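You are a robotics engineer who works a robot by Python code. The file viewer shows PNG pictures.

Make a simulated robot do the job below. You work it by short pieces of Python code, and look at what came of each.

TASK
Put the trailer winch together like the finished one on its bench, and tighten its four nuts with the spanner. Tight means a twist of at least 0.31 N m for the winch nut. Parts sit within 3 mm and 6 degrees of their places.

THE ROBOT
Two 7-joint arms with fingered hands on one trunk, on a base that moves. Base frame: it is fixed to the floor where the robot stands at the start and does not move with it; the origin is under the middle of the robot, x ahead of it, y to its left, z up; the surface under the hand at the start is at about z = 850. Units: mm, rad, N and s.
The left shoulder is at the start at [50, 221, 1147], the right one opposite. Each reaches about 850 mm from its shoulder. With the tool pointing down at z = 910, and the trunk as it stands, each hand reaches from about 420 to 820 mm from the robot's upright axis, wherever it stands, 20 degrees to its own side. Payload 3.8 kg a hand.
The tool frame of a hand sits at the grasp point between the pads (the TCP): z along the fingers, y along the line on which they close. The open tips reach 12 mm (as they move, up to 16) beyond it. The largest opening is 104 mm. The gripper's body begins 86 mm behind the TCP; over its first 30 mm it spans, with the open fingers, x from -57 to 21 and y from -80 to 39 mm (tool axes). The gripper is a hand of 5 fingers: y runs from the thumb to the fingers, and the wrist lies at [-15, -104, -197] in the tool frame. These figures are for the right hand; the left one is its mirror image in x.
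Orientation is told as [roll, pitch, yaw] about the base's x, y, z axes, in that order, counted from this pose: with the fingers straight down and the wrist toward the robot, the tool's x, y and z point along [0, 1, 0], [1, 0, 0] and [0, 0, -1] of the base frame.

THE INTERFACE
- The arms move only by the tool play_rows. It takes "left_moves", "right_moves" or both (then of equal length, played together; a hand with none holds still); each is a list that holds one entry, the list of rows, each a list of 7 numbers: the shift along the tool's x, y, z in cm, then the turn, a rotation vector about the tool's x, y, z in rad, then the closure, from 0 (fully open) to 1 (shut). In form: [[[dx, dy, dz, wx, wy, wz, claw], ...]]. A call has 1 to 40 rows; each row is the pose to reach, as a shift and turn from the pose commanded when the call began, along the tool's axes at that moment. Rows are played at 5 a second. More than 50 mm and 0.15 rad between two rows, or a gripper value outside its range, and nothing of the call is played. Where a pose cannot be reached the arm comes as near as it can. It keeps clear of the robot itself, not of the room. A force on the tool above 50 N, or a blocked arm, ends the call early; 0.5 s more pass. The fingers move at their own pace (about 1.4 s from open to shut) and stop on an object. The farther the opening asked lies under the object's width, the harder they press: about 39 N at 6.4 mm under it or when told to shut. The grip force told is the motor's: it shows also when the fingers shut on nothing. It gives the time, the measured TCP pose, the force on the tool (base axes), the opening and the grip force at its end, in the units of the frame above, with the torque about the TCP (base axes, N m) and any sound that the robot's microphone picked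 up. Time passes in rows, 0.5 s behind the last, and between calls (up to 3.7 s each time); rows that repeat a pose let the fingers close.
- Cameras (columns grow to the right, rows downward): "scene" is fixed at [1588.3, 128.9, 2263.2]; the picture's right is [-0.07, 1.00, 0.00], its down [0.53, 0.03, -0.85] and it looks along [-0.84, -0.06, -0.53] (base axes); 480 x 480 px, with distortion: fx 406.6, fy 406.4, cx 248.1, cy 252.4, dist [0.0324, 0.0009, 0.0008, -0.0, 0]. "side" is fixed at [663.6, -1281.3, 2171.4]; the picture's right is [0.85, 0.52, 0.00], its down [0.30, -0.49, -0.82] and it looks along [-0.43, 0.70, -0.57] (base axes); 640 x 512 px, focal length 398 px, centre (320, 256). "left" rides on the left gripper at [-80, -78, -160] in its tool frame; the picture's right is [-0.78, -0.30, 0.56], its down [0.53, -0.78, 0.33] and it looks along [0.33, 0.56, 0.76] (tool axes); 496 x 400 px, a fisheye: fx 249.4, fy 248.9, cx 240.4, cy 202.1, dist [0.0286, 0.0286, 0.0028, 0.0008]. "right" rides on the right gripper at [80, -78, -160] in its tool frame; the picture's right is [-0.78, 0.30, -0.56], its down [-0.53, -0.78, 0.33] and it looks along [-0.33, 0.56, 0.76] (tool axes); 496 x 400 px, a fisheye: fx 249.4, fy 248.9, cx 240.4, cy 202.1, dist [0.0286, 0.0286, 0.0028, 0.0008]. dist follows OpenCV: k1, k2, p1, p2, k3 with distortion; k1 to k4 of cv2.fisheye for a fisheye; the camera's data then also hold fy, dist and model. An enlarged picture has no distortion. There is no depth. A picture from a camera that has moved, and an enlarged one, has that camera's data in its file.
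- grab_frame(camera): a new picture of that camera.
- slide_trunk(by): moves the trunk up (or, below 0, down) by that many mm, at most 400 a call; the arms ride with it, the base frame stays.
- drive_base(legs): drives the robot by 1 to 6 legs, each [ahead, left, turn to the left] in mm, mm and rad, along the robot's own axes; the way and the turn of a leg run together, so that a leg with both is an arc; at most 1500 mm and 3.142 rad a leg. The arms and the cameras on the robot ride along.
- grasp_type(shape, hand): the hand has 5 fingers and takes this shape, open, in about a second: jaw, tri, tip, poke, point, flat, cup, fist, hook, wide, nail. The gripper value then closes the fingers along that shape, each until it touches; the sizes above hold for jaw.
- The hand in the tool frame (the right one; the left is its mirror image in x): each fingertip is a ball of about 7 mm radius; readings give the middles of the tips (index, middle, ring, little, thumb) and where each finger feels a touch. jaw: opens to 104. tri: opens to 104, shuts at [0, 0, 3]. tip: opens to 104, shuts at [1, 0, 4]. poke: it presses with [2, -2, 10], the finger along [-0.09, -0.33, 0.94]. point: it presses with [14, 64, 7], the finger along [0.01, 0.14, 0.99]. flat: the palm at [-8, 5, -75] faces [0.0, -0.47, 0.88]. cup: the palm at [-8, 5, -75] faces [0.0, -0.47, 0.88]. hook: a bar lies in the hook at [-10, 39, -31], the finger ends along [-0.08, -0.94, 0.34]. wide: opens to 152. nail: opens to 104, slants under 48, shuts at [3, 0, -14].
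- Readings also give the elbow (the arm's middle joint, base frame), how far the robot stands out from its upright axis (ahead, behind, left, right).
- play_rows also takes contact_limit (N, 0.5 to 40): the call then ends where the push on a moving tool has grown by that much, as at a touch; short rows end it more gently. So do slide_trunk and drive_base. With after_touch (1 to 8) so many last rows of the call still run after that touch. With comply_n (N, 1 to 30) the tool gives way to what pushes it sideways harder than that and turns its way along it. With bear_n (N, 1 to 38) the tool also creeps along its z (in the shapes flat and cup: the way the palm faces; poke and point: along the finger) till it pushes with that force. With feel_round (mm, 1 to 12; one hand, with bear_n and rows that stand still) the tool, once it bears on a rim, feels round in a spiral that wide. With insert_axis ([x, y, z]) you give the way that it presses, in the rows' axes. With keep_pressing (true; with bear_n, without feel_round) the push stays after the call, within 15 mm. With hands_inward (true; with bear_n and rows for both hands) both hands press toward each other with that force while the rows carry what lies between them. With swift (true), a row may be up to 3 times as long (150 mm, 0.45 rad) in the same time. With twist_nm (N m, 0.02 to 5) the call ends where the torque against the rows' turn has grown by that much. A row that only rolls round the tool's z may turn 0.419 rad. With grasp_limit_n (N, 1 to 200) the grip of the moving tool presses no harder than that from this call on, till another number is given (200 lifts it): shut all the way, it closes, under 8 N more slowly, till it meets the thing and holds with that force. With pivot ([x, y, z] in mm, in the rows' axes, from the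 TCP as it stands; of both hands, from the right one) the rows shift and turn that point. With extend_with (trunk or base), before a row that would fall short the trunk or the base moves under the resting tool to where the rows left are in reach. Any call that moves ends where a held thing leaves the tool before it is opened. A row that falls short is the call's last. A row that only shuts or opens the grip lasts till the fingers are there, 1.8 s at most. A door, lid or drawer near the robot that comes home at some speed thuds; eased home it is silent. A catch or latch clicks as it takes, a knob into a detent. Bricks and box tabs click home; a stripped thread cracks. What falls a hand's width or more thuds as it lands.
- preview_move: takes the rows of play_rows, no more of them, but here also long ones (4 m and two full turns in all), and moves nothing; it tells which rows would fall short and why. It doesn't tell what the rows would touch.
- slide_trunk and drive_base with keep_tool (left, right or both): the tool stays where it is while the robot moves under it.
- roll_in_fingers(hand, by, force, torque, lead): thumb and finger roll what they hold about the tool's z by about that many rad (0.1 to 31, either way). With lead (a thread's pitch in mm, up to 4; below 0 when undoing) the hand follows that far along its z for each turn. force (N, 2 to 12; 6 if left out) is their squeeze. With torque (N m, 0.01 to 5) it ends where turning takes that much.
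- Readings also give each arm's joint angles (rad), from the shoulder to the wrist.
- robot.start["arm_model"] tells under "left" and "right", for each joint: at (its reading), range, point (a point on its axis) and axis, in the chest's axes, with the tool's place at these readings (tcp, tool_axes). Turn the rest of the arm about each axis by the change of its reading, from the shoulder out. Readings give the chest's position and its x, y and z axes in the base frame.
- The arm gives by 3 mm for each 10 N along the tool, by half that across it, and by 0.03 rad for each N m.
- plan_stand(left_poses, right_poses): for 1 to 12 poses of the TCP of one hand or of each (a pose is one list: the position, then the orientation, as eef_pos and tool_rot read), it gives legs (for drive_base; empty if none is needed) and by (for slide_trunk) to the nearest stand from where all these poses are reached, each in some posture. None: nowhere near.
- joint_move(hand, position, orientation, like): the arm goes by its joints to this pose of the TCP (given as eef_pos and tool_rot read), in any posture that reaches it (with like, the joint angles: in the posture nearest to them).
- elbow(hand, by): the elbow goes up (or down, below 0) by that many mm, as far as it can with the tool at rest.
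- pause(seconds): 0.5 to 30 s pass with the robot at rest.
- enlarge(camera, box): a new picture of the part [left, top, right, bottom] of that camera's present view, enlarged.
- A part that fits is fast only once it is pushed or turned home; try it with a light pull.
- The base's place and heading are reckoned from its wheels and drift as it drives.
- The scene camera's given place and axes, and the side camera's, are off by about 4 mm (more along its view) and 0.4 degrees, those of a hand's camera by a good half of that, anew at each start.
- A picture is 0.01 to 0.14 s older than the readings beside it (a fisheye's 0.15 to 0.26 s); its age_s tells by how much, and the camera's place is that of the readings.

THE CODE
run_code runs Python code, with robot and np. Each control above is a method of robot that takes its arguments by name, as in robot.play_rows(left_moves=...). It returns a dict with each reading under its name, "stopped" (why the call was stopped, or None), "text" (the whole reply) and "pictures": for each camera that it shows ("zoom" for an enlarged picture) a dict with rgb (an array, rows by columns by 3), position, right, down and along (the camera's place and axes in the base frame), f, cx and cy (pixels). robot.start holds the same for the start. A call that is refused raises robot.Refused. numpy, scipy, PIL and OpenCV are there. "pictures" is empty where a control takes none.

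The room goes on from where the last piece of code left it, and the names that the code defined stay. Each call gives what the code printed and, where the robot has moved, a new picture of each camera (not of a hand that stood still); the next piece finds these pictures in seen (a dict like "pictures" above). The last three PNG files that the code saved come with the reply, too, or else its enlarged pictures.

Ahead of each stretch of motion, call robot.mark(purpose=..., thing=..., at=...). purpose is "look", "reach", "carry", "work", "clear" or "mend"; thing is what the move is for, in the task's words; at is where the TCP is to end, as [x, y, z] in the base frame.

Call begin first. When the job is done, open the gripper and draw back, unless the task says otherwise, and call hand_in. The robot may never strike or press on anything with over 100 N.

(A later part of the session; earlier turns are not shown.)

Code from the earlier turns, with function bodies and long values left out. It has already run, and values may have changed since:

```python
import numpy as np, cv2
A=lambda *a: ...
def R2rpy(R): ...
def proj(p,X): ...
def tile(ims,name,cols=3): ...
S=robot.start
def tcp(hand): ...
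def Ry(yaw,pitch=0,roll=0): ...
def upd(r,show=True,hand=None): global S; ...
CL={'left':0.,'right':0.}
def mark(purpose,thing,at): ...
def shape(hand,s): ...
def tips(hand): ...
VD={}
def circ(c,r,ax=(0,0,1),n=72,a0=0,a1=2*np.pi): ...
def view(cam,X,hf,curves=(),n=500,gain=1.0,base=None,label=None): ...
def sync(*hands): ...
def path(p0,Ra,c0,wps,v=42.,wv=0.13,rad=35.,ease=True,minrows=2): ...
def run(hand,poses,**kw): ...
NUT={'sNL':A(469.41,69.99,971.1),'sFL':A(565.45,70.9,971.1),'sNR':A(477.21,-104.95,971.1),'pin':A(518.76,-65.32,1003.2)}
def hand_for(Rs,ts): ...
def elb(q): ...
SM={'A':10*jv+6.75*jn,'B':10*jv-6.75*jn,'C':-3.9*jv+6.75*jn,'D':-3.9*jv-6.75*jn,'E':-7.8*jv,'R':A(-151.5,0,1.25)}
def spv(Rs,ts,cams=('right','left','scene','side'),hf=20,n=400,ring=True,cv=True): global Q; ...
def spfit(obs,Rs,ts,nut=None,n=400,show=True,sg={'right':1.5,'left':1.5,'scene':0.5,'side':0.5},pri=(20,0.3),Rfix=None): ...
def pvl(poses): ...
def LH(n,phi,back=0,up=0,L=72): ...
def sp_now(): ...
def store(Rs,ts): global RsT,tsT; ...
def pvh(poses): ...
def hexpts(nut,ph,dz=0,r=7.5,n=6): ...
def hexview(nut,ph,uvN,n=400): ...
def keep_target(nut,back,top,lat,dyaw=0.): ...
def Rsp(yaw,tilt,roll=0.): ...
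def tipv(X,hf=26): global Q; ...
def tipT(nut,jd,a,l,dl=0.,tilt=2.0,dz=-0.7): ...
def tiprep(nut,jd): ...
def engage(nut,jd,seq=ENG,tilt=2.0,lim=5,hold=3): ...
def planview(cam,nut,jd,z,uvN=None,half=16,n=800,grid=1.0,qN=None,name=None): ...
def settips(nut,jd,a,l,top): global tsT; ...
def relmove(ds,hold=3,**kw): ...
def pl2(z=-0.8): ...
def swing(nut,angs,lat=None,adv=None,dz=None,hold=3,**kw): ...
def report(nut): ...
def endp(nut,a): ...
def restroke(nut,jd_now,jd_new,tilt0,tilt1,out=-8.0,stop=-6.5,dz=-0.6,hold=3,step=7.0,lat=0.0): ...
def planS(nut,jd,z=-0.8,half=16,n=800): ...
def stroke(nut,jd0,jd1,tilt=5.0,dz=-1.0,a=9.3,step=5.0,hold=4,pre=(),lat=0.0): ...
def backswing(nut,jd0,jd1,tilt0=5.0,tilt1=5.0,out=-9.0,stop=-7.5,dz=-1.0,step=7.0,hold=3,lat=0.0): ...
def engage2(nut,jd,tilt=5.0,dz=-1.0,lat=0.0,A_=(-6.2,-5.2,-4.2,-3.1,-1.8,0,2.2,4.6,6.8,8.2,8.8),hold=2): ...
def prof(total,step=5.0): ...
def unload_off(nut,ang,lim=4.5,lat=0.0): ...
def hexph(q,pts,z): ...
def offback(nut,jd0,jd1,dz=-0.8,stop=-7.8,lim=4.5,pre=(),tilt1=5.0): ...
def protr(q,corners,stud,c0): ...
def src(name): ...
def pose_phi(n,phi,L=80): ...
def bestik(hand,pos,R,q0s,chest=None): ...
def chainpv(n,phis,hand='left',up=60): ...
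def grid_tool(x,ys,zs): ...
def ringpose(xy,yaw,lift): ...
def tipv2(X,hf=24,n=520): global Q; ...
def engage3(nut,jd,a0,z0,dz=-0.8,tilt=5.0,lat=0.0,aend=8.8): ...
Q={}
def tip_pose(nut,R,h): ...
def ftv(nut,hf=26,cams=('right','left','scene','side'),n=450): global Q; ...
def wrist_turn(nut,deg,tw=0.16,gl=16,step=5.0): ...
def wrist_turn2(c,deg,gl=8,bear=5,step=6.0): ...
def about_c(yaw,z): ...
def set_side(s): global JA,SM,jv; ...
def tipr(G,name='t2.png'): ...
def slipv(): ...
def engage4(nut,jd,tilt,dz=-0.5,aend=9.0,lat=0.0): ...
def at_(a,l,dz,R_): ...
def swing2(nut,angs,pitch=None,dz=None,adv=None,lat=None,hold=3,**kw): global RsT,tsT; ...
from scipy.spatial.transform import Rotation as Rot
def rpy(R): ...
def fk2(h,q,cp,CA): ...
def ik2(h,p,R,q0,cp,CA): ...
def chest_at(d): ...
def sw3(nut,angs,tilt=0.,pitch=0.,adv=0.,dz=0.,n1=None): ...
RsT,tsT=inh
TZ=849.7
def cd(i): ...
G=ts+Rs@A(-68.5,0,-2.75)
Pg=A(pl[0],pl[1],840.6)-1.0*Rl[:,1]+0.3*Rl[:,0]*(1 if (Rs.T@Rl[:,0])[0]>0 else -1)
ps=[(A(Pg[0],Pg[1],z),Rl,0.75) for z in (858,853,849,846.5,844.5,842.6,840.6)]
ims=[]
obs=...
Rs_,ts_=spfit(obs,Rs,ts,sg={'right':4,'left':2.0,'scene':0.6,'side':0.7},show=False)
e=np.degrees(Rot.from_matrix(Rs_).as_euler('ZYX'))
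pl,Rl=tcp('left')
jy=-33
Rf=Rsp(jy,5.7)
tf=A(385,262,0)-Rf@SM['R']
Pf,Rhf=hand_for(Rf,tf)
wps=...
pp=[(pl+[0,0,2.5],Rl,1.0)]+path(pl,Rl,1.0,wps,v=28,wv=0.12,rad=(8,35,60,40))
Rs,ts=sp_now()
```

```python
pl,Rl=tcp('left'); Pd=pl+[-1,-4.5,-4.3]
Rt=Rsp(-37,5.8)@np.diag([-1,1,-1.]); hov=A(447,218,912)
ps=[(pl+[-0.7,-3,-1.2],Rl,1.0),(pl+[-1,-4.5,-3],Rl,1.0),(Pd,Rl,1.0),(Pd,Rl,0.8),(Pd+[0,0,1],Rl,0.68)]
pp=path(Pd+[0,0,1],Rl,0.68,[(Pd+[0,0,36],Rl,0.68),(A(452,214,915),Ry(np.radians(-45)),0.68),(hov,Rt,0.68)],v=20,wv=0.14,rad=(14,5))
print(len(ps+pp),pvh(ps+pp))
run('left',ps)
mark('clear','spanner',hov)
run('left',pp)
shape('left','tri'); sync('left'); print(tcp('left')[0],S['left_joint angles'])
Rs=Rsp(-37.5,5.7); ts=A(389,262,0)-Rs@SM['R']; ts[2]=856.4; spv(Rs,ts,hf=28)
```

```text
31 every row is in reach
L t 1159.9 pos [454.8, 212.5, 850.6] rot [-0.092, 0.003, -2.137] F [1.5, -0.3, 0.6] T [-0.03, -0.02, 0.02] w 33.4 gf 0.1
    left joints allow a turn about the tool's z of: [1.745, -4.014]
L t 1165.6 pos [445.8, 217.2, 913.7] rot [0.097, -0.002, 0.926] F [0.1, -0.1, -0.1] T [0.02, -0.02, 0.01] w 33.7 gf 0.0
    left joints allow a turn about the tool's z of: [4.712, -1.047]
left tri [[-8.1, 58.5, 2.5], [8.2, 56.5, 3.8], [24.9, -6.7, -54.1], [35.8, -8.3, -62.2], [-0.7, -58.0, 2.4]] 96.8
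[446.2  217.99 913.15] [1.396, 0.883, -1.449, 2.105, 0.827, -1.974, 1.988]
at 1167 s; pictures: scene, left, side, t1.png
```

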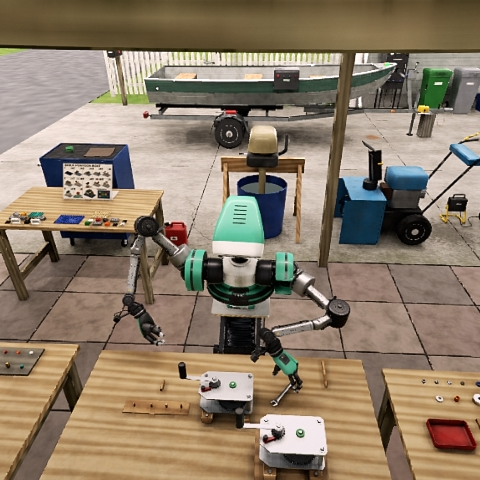

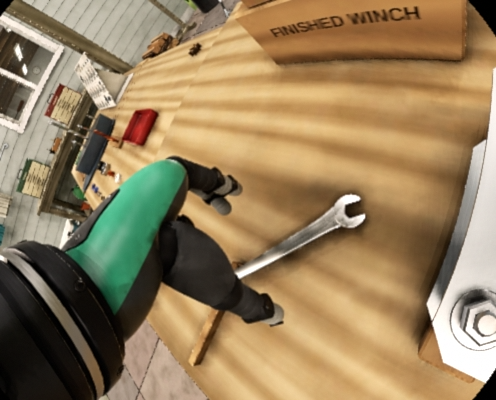

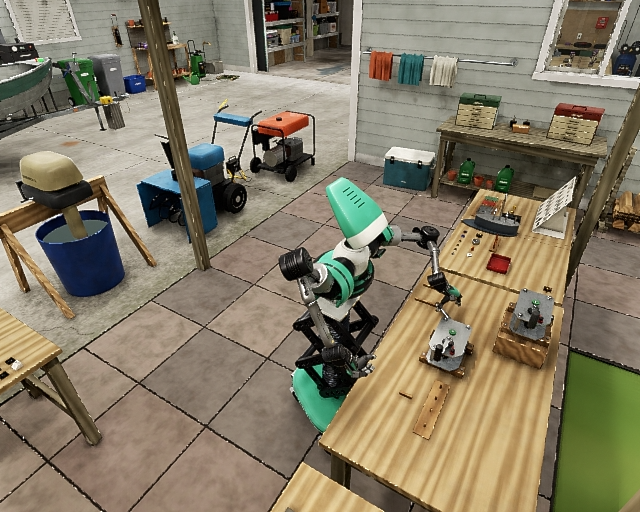

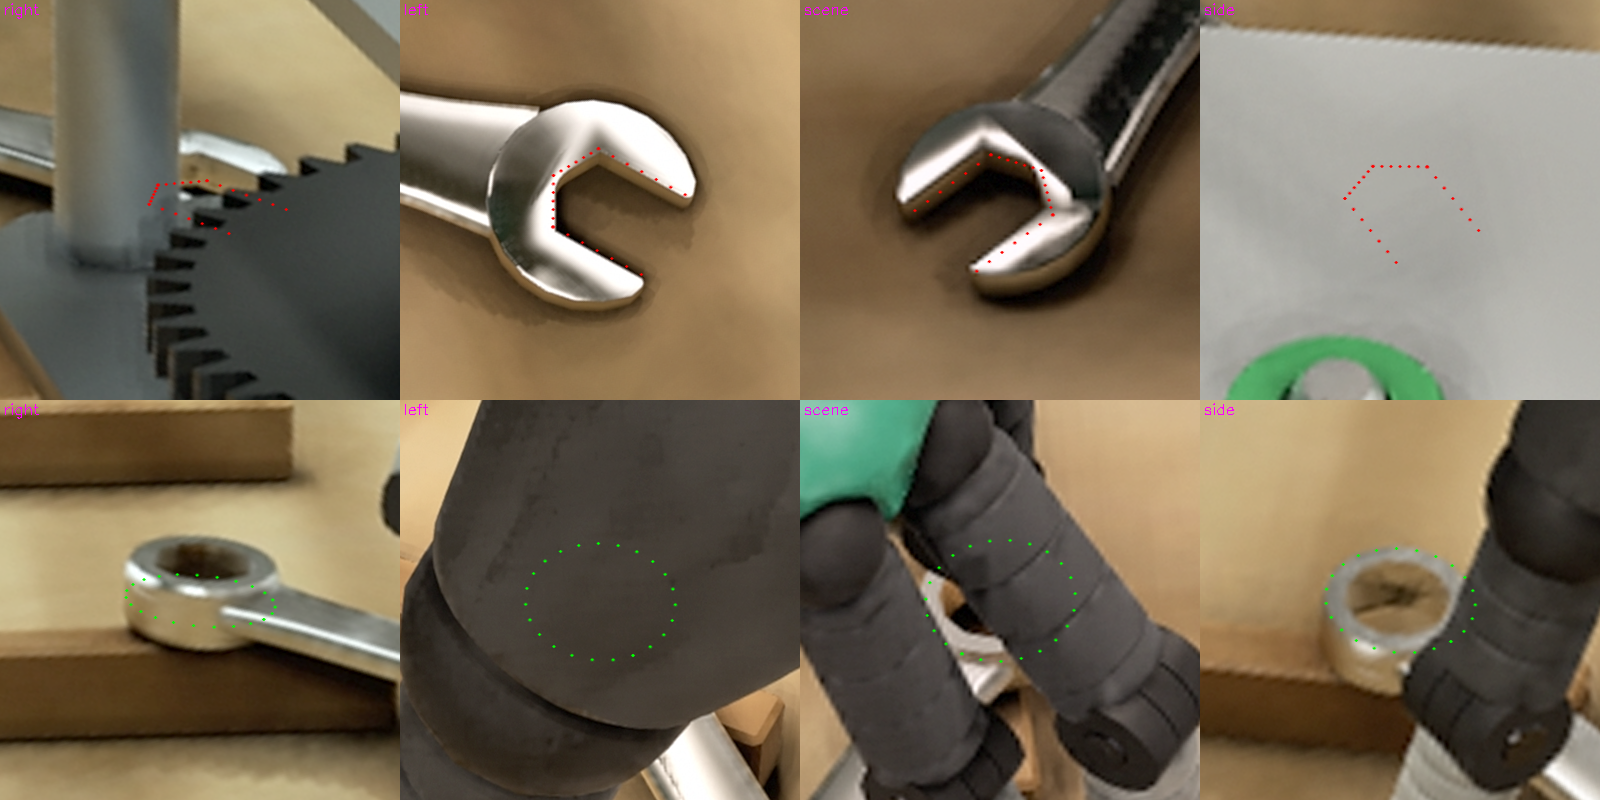

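```python
obs={'left':{'A':(691,196),'C':(599,148),'E':(555,175),'D':(554,229),'B':(642,279)},
'scene':{'B':(901,205),'D':(982,149),'E':(1035,161),'C':(1050,208),'A':(970,266)},
'side':{'R':(1399,597)},'right':{'R':(201,560)}}
obs['scene']={'B':(901,205),'D':(982,149),'E':(1035,161),'C':(1050,208),'A':(970,266)}
for c in ('left','scene'): print(c,{k:proj(Q['head',c],Rs@SM[k]+ts)[0].round(0).tolist() for k in 'ABCDE'})
Rs1,ts1=spfit(obs,Rs,ts,sg={'right':6,'left':1.5,'scene':0.7,'side':0.7},show=False); print('ring',ts1+Rs1@SM['R'])
e=np.degrees(Rot.from_matrix(Rs1).as_euler('ZYX'))
ts=ts1.copy(); ts[2]=856.6; Rs=Rsp(e[0],5.7,float(np.clip(e[2],-1.5,1.5))*0.5)
Rt=Rs@np.diag([-1,1,-1.])@Rot.from_euler('x',np.radians(-2.5)).as_matrix()
G=ts+Rs@A(-78,0,-2.75); Pg=G-Rt@A(0,-0.8,3.35)
RsT=Rt.T@Rs; tsT=Rt.T@(ts-Pg)
nut=NUT['sFL']; jd=-57.; TL=6.5
pl,Rl=tcp('left')
seq=[(Pg,Rt,0.8),(Pg+[0,0,60],Rt,0.8),(Pg+[10,-10,125],Rt,0.8)]+[hand_for(*tipT(nut,jd,a,0,0,TL,z))+(0.8,) for a,z in ((-13,6),(9,0))]+[hand_for(*tipT(nut,j_,9,0,0,TL,0))+(0.8,) for j_ in np.linspace(jd,jd-100,11)[1:]]
print(pvh(seq)); print(A([q_[0] for q_ in seq]).round(0).T)
qL=np.array(S['left_joint angles'])
for dd in (-100,-50,0):
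    cp,CA=chest_at(dd); q_=qL; o_=[]
    for P_ in seq[:8]:
        q_,e1,e2,mg=ik2('left',P_[0],P_[1],q_,cp,CA); o_.append('e%.1f j6 %.2f'%(e1,q_[5]))
    print(dd,' | '.join(o_))
for n in ('cc','corr','cur','look'): print(src(n))
print({k:v.round(4) for k,v in VD.items()})
```

```text
1].max())]
    z=robot.enlarge(camera=cam,box=[int(round(v)) for v in box])['pictures']['zoom']
    return z if raw else corr(z,DC[cam])
{('left', (np.float64(416.6), np.float64(99.3), np.float64(1391.0))): array([-0.2 , -0.04, -0.2 ,  0.  , -0.  ,  0.  ]), ('left', (np.float64(416.7), np.float64(99.1), np.float64(1391.0))): array([0.43, 0.03, 0.59, 0.  , 0.  , 0.  ]), ('left', (np.float64(416.8), np.float64(99.1), np.float64(1390.9))): array([ 0.03,  0.17, -0.02,  0.  , -0.  , -0.  ]), ('right', (np.float64(205.5), np.float64(76.9), np.float64(1049.2))): array([ 0.01, -0.13,  0.3 ,  0.  ,  0.  ,  0.  ]), ('right', (np.float64(281.3), np.float64(77.9), np.float64(1020.5))): array([ 0.11, -0.74,  0.08, -0.  , -0.  , -0.  ]), ('right', (np.float64(281.4), np.float64(68.9), np.float64(1003.0))): array([ 0.05,  0.09, -0.02,  0.  , -0.  ,  0.  ]), ('right', (np.float64(351.9), np.float64(-94.3), np.float64(1323.7))): array([ 0.03, -0.03, -1.02,  0.  ,  0.  , -0.  ]), ('right', (np.float64(450.2), np.float64(16.4), np.float64(1165.5))): array([-0.93, -1.02,  0.65, -0.  ,  0.  ,  0.  ]), ('left', (np.float64(557.9), np.float64(398.2), np.float64(1066.7))): array([-1.53, -0.  , -1.34, -0.  , -0.  , -0.  ]), ('right', (np.float64(297.5), np.float64(-239.0), np.float64(1143.9))): array([ 0.19,  0.32, -0.97, -0.  ,  0.  ,  0.  ]), ('left', (np.float64(418.1), np.float64(-44.1), np.float64(1159.9))): array([ 0.84,  0.33,  0.63,  0.  , -0.  ,  0.  ]), ('left', (np.float64(509.3), np.float64(-12.7), np.float64(1083.8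))): array([-1.05, -1.16,  0.11, -0.  ,  0.  , -0.  ]), ('left', (np.float64(411.7), np.float64(-28.9), np.float64(1180.9))): array([ 0.37,  0.07,  0.84, -0.  ,  0.  ,  0.  ]), ('left', (np.float64(463.9), np.float64(174.2), np.float64(1053.4))): array([-0.2 ,  0.61, -0.51,  0.  , -0.  , -0.  ]), ('right', (np.float64(294.0), np.float64(-238.4), np.float64(1103.3))): array([ 0.26,  0.58, -0.07,  0.  , -0.  ,  0.  ]), ('right', (np.float64(443.9), np.float64(17.1), np.float64(1266.3))): array([-0.44,  0.31, -0.01,  0.  ,  0.  , -0.  ]), ('right', (np.float64(471.3), np.float64(-120.4), np.float64(1120.7))): array([ 0.53, -0.27,  0.5 , -0.  , -0.  , -0.  ]), ('left', (np.float64(415.4), np.float64(-41.1), np.float64(1155.5))): array([ 0.95, -0.73, -0.12, -0.  , -0.  , -0.  ]), ('left', (np.float64(417.7), np.float64(325.0), np.float64(1085.1))): array([-0.2 ,  0.26, -0.33,  0.  ,  0.  ,  0.  ]), ('right', (np.float64(301.4), np.float64(-74.5), np.float64(1065.9))): array([-0.19,  0.58, -0.12,  0.  ,  0.  ,  0.  ]), ('left', (np.float64(330.2), np.float64(433.3), np.float64(1042.6))): array([-1.25, -1.51,  1.17, -0.  ,  0.  , -0.  ]), ('left', (np.float64(305.5), np.float64(442.1), np.float64(1026.8))): array([ 0.9 , -0.05,  3.67,  0.  , -0.  ,  0.01]), ('left', (np.float64(531.4), np.float64(326.1), np.float64(1061.1))): array([-1.05, -0.14, -0.35, -0.  ,  0.  , -0.  ]), ('left', (np.float64(537.7), np.float64(330.9), np.float64(1065.6))): array([-0.74, -0.05, -0.69, -0.  ,  0.  , -0.  ]), ('left', (np.float64(311.3), np.float64(439.5), np.float64(1039.7))): array([-0.48, -0.3 ,  0.09, -0.  ,  0.  , -0.  ]), ('left', (np.float64(453.6), np.float64(291.6), np.float64(1046.0))): array([-0.51,  0.3 , -0.52,  0.  ,  0.  ,  0.  ]), ('left', (np.float64(285.7), np.float64(265.6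), np.float64(1064.9))): array([ 0.16,  0.86,  0.19,  0.  ,  0.  , -0.  ]), ('left', (np.float64(275.2), np.float64(481.1), np.float64(1055.3))): array([-0.27,  0.11,  0.42,  0.  , -0.  , -0.  ]), ('right', (np.float64(289.9), np.float64(214.1), np.float64(1055.0))): array([-0.76, -1.06, -0.89, -0.  ,  0.  , -0.  ]), ('left', (np.float64(263.9), np.float64(460.2), np.float64(1051.9))): array([-0.11,  0.34,  1.13,  0.  ,  0.  , -0.  ]), ('right', (np.float64(280.2), np.float64(228.7), np.float64(1048.5))): array([ 0.59, -0.05, -0.76, -0.  , -0.  ,  0.  ]), ('left', (np.float64(433.9), np.float64(100.8), np.float64(1192.7))): array([ 0.88, -0.48,  1.12,  0.  ,  0.  ,  0.  ]), ('right', (np.float64(433.8), np.float64(-132.1), np.float64(1191.0))): array([-0.49, -1.03, -1.4 ,  0.  , -0.  ,  0.  ]), ('left', (np.float64(466.8), np.float64(95.6), np.float64(1189.8))): array([-1.01,  0.58,  1.06, -0.  , -0.  , -0.  ]), ('right', (np.float64(466.2), np.float64(-133.8), np.float64(1183.8))): array([ 0.04, -0.52,  0.17,  0.  , -0.  ,  0.  ]), ('left', (np.float64(426.1), np.float64(-56.8), np.float64(1130.8))): array([-2.5 ,  0.36, -1.35,  0.  , -0.  , -0.  ]), ('left', (np.float64(359.5), np.float64(117.9), np.float64(1171.4))): array([ 0.14, -0.7 ,  0.64, -0.  ,  0.  , -0.  ]), ('right', (np.float64(458.2), np.float64(27.1), np.float64(1163.1))): array([ 0.52,  0.09, -1.09, -0.  , -0.  , -0.  ]), ('left', (np.float64(359.6), np.float64(118.1), np.float64(1171.3))): array([-0.11, -1.03,  0.38, -0.  ,  0.  , -0.  ]), ('right', (np.float64(497.0), np.float64(15.2), np.float64(1167.3))): array([ 0.53,  0.43,  0.21,  0.  , -0.  ,  0.  ]), ('left', (np.float64(359.3), np.float64(118.4), np.float64(1171.1))): array([-0.35, -0.8 ,  0.64, -0.  , -0.  ,  0.  ]), ('right', (np.float64(489.9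), np.float64(45.9), np.float64(1163.8))): array([ 0.99,  0.07, -0.54, -0.  , -0.  ,  0.  ]), ('left', (np.float64(359.1), np.float64(118.2), np.float64(1171.3))): array([-0.23, -0.01, -0.18, -0.  ,  0.  ,  0.  ]), ('right', (np.float64(449.3), np.float64(-61.9), np.float64(1140.9))): array([-1.14,  0.55,  0.81,  0.  ,  0.  ,  0.  ]), ('left', (np.float64(364.9), np.float64(22.7), np.float64(1130.6))): array([-0.6 , -0.78,  0.93, -0.  ,  0.  ,  0.  ]), ('right', (np.float64(464.8), np.float64(-34.5), np.float64(1133.4))): array([-0.49,  0.16, -0.44,  0.  ,  0.  ,  0.  ]), ('left', (np.float64(360.0), np.float64(52.6), np.float64(1132.0))): array([-0.28, -0.1 ,  1.05, -0.  , -0.  , -0.  ]), ('left', (np.float64(361.0), np.float64(54.0), np.float64(1122.9))): array([-0.29, -0.84,  0.43, -0.  , -0.  ,  0.  ]), ('left', (np.float64(272.9), np.float64(235.7), np.float64(1175.1))): array([ 0.14, -1.13,  0.44,  0.  ,  0.  , -0.  ]), ('right', (np.float64(443.9), np.float64(-25.6), np.float64(1146.3))): array([ 0.54, -0.07,  0.62, -0.  , -0.  , -0.  ]), ('left', (np.float64(272.9), np.float64(234.6), np.float64(1177.1))): array([ 0.21, -0.41,  1.51,  0.  ,  0.  , -0.  ]), ('right', (np.float64(520.8), np.float64(170.4), np.float64(1133.6))): array([-0.32, -0.91,  0.32,  0.  , -0.  ,  0.  ]), ('left', (np.float64(272.6), np.float64(235.5), np.float64(1176.5))): array([ 0.07, -1.07,  1.56,  0.  ,  0.  ,  0.  ]), ('right', (np.float64(462.8), np.float64(3.3), np.float64(1174.1))): array([ 0.41, -0.46,  0.51, -0.  , -0.  , -0.  ]), ('left', (np.float64(272.6), np.float64(235.6), np.float64(1176.5))): array([-0.05, -1.1 ,  1.24,  0.  ,  0.  ,  0.  ]), ('right', (np.float64(463.4), np.float64(9.6), np.float64(1146.4))): array([-0.29, -0.24,  0.65, -0.  ,  0.  ,  0.  ]), ('left', (np.float64(272.6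), np.float64(235.4), np.float64(1176.5))): array([-0.12, -1.19,  1.42,  0.  ,  0.  ,  0.  ]), ('right', (np.float64(516.1), np.float64(56.5), np.float64(1121.6))): array([-1.51,  0.68,  1.75, -0.  ,  0.  , -0.  ]), ('left', (np.float64(272.7), np.float64(235.5), np.float64(1176.5))): array([-0.11, -1.19,  1.69,  0.  ,  0.  , -0.  ]), ('right', (np.float64(516.3), np.float64(66.4), np.float64(1109.0))): array([ 0.53, -0.15,  2.06, -0.  , -0.  , -0.  ]), ('left', (np.float64(272.8), np.float64(235.5), np.float64(1176.5))): array([ 0.2, -1.1,  1.4,  0. ,  0. , -0. ]), ('right', (np.float64(517.5), np.float64(71.7), np.float64(1107.8))): array([-0.88, -0.51,  0.52, -0.  ,  0.  ,  0.  ]), ('right', (np.float64(525.1), np.float64(76.6), np.float64(1095.6))): array([-0.82,  0.34,  1.68, -0.  ,  0.  ,  0.  ]), ('left', (np.float64(288.3), np.float64(235.0), np.float64(1178.8))): array([-0.86, -0.11,  0.57,  0.  ,  0.  , -0.  ]), ('right', (np.float64(515.7), np.float64(43.6), np.float64(1166.6))): array([ 1.32, -2.66, -1.07,  0.  , -0.  , -0.  ])}
at 1167 s; pictures: scene, side
```

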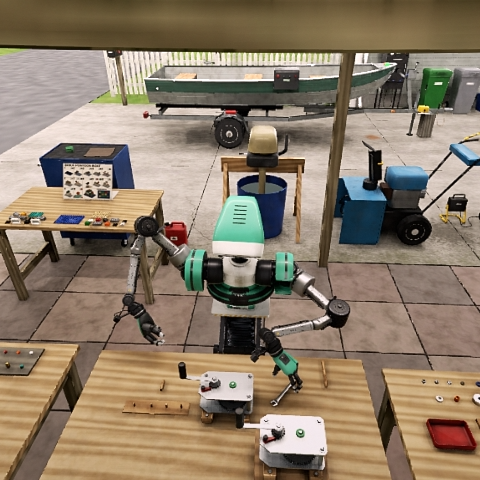

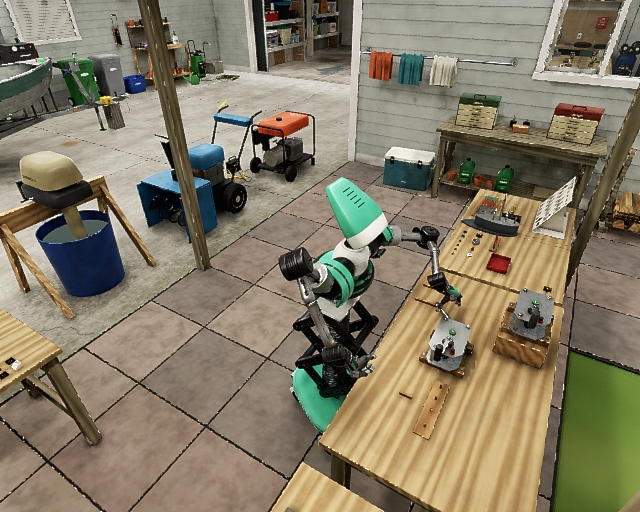

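```python
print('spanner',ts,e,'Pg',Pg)
print(pvh(seq)); print(A([q_[0] for q_ in seq]).round(0).T)
for dd in (-100,-50,0):
    cp,CA=chest_at(dd); q_=qL; o_=[]
    for P_ in seq[:8]:
        q_,e1,e2,mg=ik2('left',P_[0],P_[1],q_,cp,CA); o_.append('e%.1f j6 %.2f'%(e1,q_[5]))
    print(dd,' | '.join(o_))
for n in ('cc','corr','cur'): print(src(n))
ims=[]
for c in ('right','scene','side'):
    im,q=view(c,nut-[0,0,2],13,[circ(nut+[0,0,2.6],3,n=8)],n=500,gain=1.15); ims.append(im); Q['f',c]=q
tile(ims,'t1.png',3)
ims=[]
for k in ['sNL','sFL','sNR','pin']:
    im,q=view('right',NUT[k]-[0,0,2],14,[circ(NUT[k]+[0,0,2.6],3,n=8)],n=450,gain=1.3); ims.append(im); Q['r',k]=q
tile(ims,'t2.png',4)
```

```text
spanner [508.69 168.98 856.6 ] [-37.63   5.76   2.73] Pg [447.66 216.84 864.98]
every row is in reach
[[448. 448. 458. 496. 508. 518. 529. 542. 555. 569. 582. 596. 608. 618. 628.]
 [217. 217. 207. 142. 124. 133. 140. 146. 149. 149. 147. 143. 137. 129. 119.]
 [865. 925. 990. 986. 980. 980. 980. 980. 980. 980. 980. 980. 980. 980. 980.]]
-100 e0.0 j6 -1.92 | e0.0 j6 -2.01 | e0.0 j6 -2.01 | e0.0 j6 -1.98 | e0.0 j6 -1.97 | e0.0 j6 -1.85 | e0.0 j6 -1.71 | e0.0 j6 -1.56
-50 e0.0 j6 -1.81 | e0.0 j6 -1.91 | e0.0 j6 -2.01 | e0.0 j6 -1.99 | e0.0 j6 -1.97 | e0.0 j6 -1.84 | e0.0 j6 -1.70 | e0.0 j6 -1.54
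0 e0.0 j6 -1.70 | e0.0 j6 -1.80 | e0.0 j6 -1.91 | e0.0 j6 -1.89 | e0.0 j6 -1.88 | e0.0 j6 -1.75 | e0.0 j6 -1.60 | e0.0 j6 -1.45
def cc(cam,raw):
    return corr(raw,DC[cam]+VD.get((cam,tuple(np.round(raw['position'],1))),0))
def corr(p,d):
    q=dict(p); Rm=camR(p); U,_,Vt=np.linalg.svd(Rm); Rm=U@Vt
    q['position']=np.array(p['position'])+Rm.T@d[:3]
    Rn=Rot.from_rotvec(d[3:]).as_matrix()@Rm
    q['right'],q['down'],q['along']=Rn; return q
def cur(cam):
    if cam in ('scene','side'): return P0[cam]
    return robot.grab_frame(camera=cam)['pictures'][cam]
at 1167 s; pictures: scene, side, t1.png, t2.png
```

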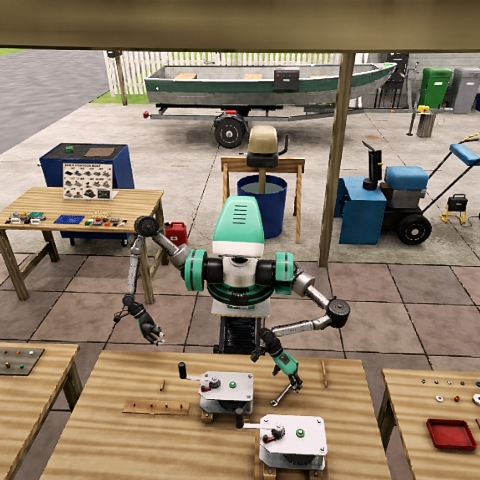

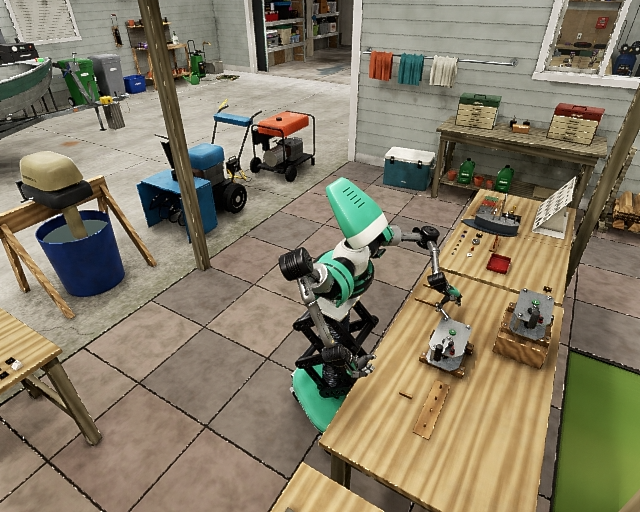

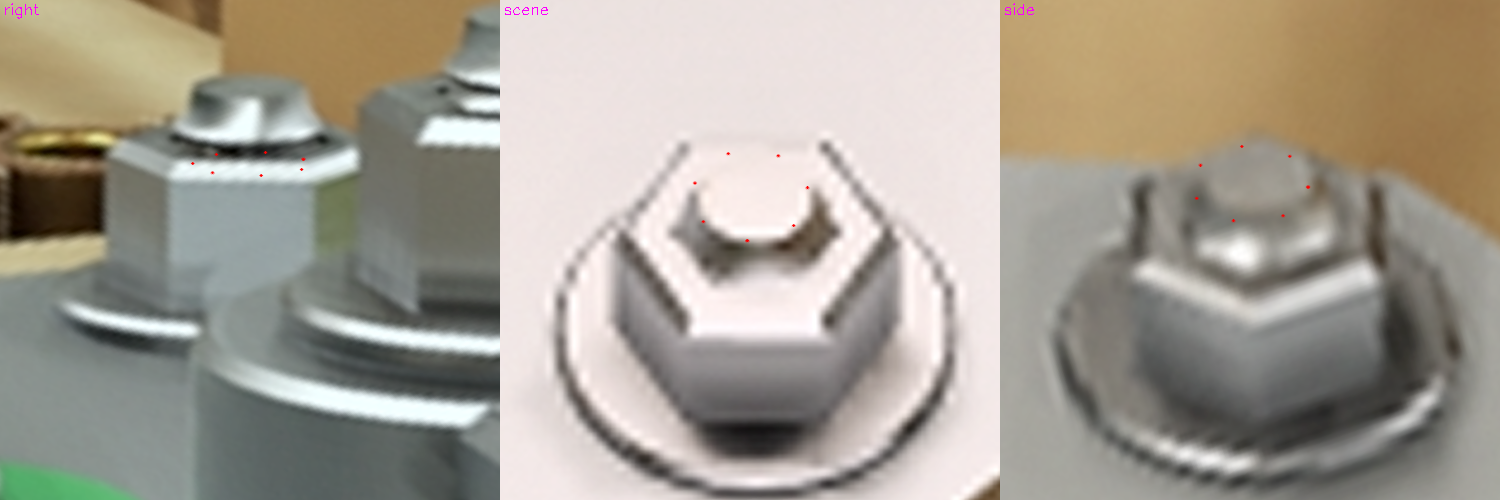

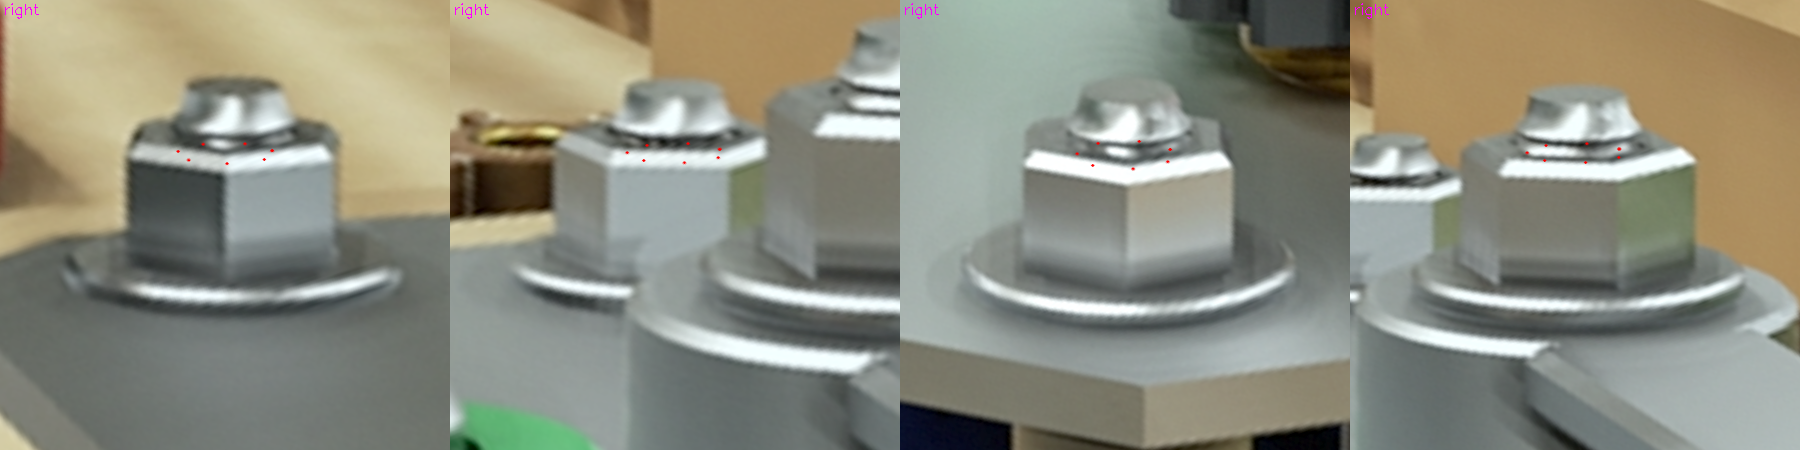

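```python
ph1=hexph(Q['f','scene'],[(186,146),(325,146),(397,238),(330,338),(186,338),(117,235)],nut[2]-0.7)
ph2=hexph(Q['f','side'],[(133,277),(254,327),(380,278),(380,185),(137,185)],nut[2]-0.7)
mark('reach','spanner',tcp('left')[0])
r=robot.slide_trunk(by=100,keep_tool='both'); upd(r); print(S['left_joint angles'],S['chest position'])
sync('left'); spv(Rs,ts,hf=26)
```

```text
centre [565.8   71.27] r 7.32 phase 33.2 res 0.34
centre [565.82  70.91] r 7.35 phase 33.7 res 0.12
L t 1168.8 pos [445.5, 216.6, 911.5] rot [0.1, 0.001, 0.924] F [0.0, -0.8, 0.8] T [-0.01, -0.03, 0.0] w 103.8 gf 0.0
R t 1168.8 pos [306.7, -324.8, 983.7] rot [0.0, 1.358, -1.999] F [0.1, 0.2, 0.5] T [-0.01, 0.05, 0.0] w 29.3 gf 0.0
[1.22, 0.796, -1.614, 1.892, 0.684, -1.752, 2.039] [-20.3, 1.0, 1275.6]
at 1169 s; pictures: scene, left, side, t1.png
```

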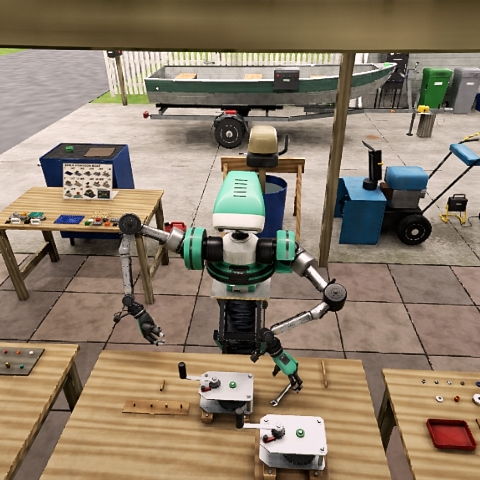

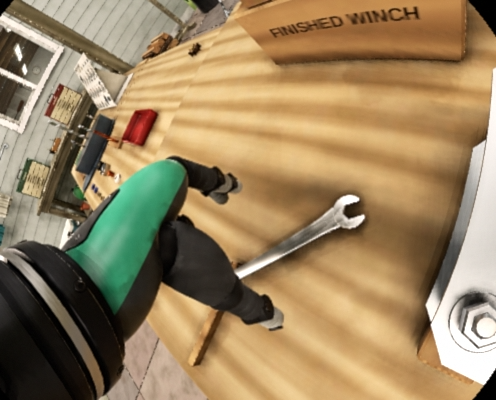

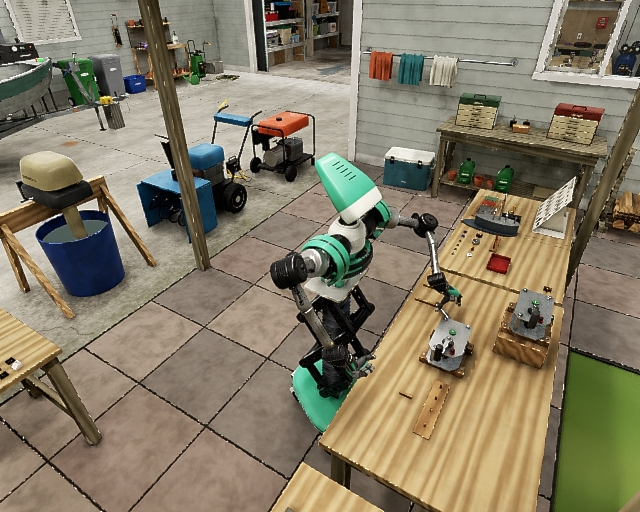

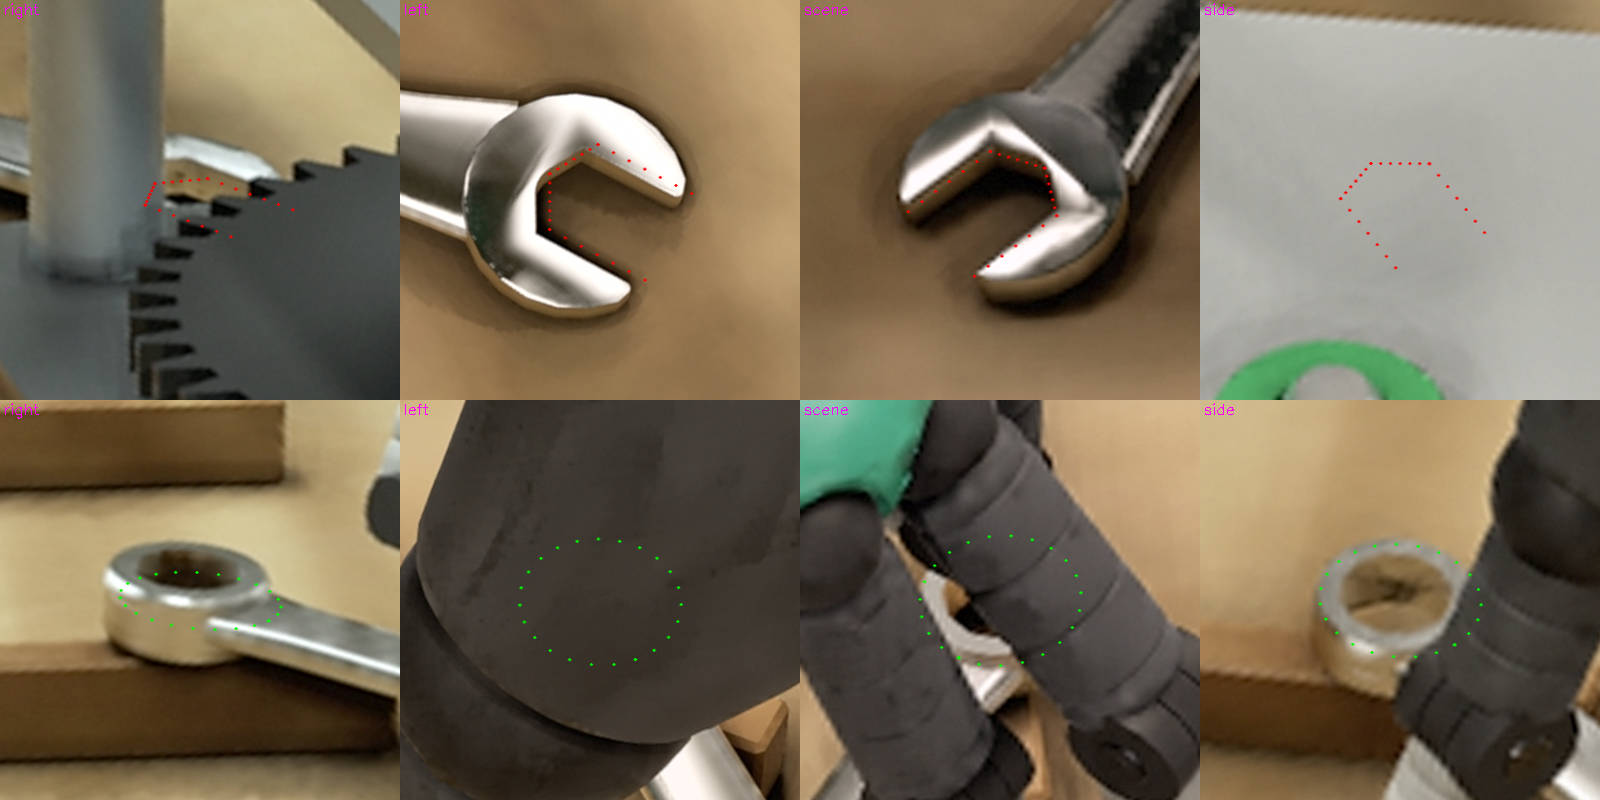

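```python
jd=-56.5
Rs=Rsp(e[0],5.75,1.2); Rt=Rs@np.diag([-1,1,-1.])@Rot.from_euler('x',np.radians(-2.5)).as_matrix()
G=ts+Rs@A(-76,0,-2.75); Pg=G-Rt@A(0,-0.8,3.35)
mark('reach','spanner',Pg)
pl,Rl=tcp('left'); zt=Rt[:,2]; Pu=Pg-17*zt
ps=[(pl+(Pu-pl)*t,Rt,c) for t,c in zip((0.1,0.25,0.42,0.6,0.76,0.9,1.0),(0.15,0.3,0.45,0.6,0.72,0.8,0.8))]
ps+=[(Pg-d*zt,Rt,0.8) for d in (13,9,5.5,2.8,1.2,0.8,0.8,0.8,0.8)]
run('left',ps,contact_limit=4); print(S['left_fingertips'])
tipv2(G); tipr(G)
```

```text
L t 1172.1 pos [450.7, 215.4, 866.7] rot [0.096, -0.064, 0.915] F [0.7, 0.8, 0.6] T [-0.01, 0.01, 0.0] w 20.3 gf 0.1
    left_mean force: [-0.15, 0.22, -0.09] | right_mean force: [-0.16, -0.1, -0.12] | left joints allow a turn about the tool's z of: [1.745, -1.222]
[[-8.7, 16.8, 4.5], [9.4, 17.9, 3.5], [24.9, -6.7, -54.1], [35.2, -8.2, -60.9], [-0.6, -18.6, 3.0]]
tips in spanner frame [[-66.97  18.79  -1.27]
 [-85.08  19.73  -0.33]
 [-74.84 -16.69  -1.34]]
at 1172 s; pictures: scene, left, side, t1.png, t2.png
```

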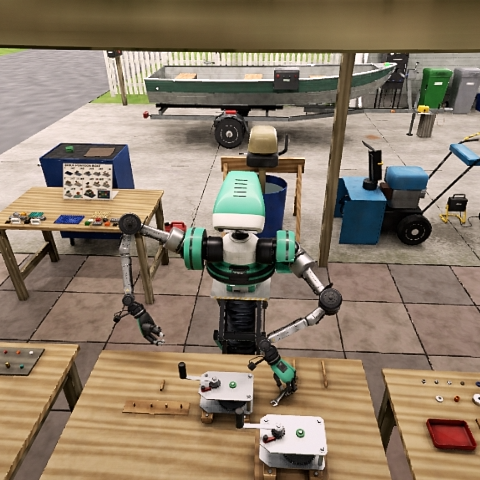

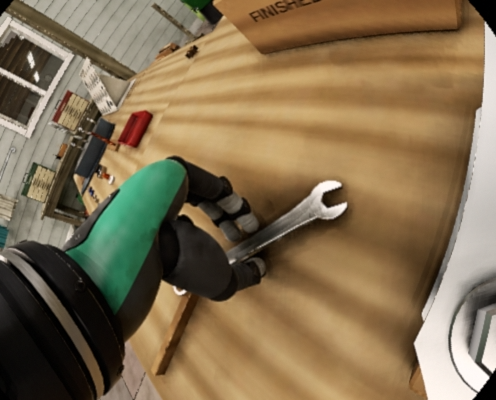

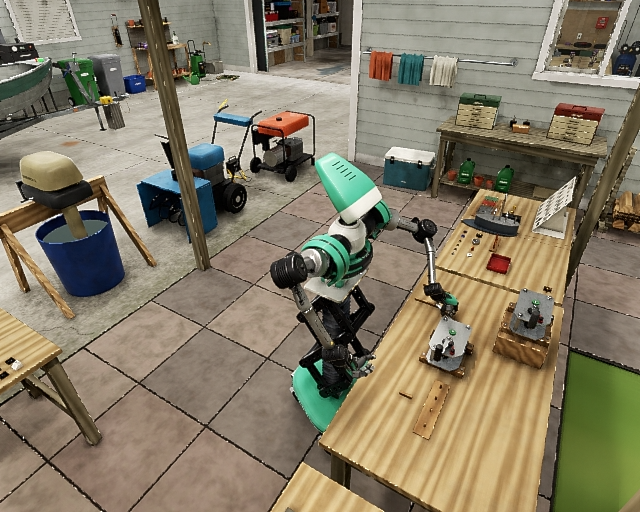

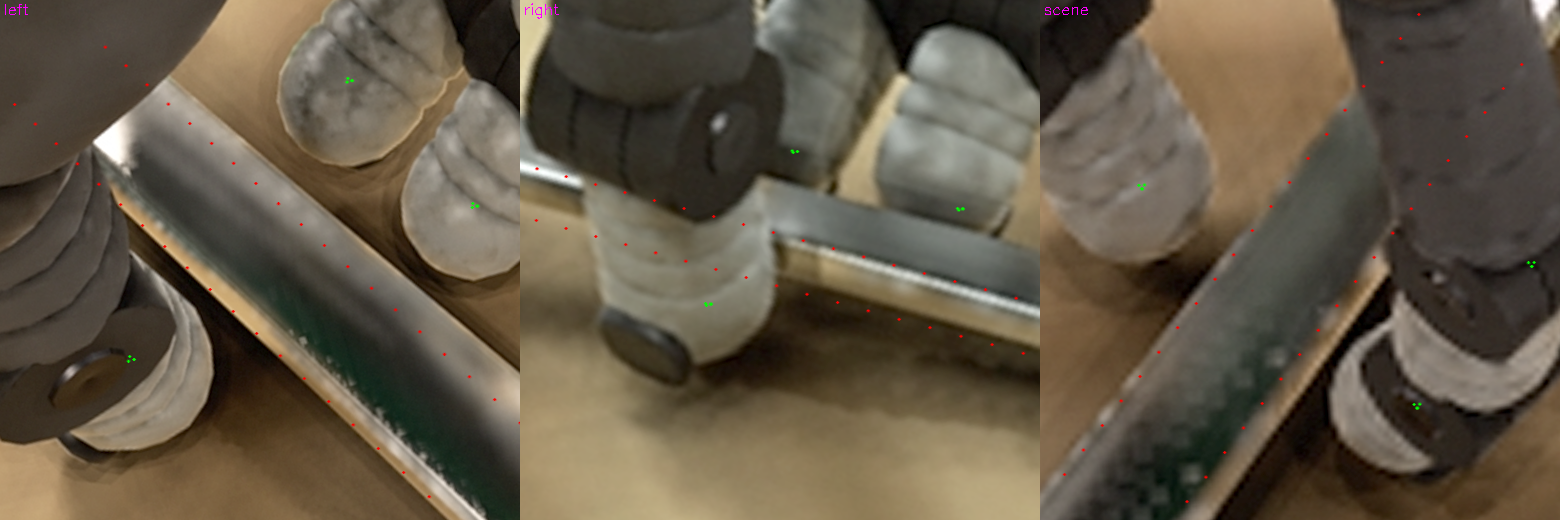

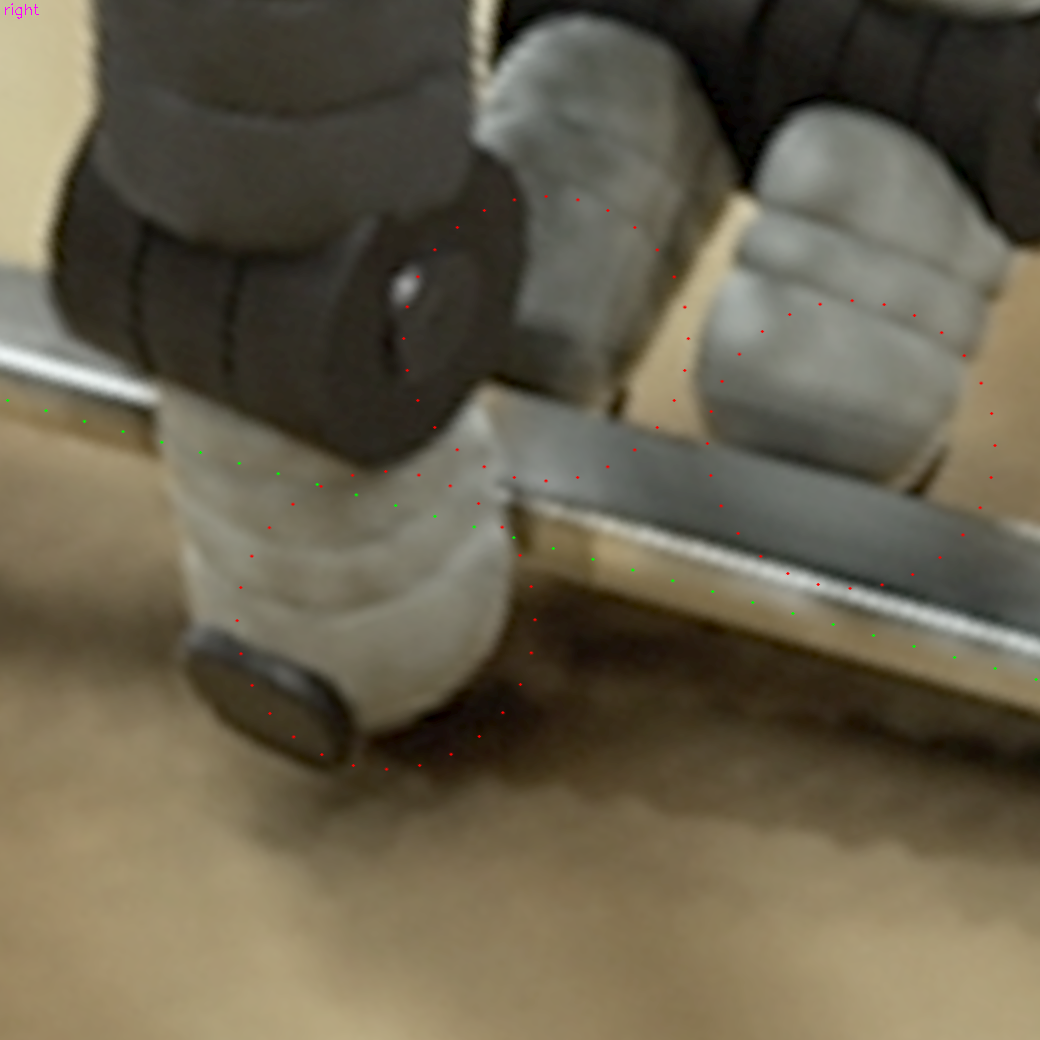

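```python
pl,Rl=tcp('left'); P=pl-0.7*Rs[:,1]-2.3*Rs[:,2]; mark('reach','spanner',P)
run('left',[(P,Rl,0.8),(P,Rl,0.82)]+[(P,Rl,1.0)]*3,grasp_limit_n=6); print(S['left_fingertips'])
tipr(G); tipv2(G); import shutil; shutil.copy('t1.png','t3.png')
Rs0,ts0=Rs,ts; spv(Rs,ts,hf=26)
```

```text
L t 1174.1 pos [448.0, 214.8, 864.4] rot [0.096, -0.062, 0.911] F [0.0, 0.4, -0.7] T [0.02, 0.02, -0.04] w 10.0 gf 6.0
    left_mean force: [0.07, 0.08, 0.23] | left_touch: [[-8.4, 7.0, 4.3], [9.2, 6.6, 2.1], -, -, [0.5, -5.7, 2.7]] | right_mean force: [-0.07, -0.05, 0.11] | left joints allow a turn about the tool's z of: [1.571, -1.222]
[[-8.9, 13.3, 4.4], [9.2, 12.8, 4.2], [24.9, -6.7, -62.6], [36.4, -7.2, -68.2], [0.3, -12.3, 2.7]]
tips in spanner frame [[-67.    13.48  -3.69]
 [-85.1   12.9   -3.63]
 [-76.1  -12.21  -3.12]]
at 1174 s; pictures: scene, left, side, t2.png, t3.png, t1.png
```

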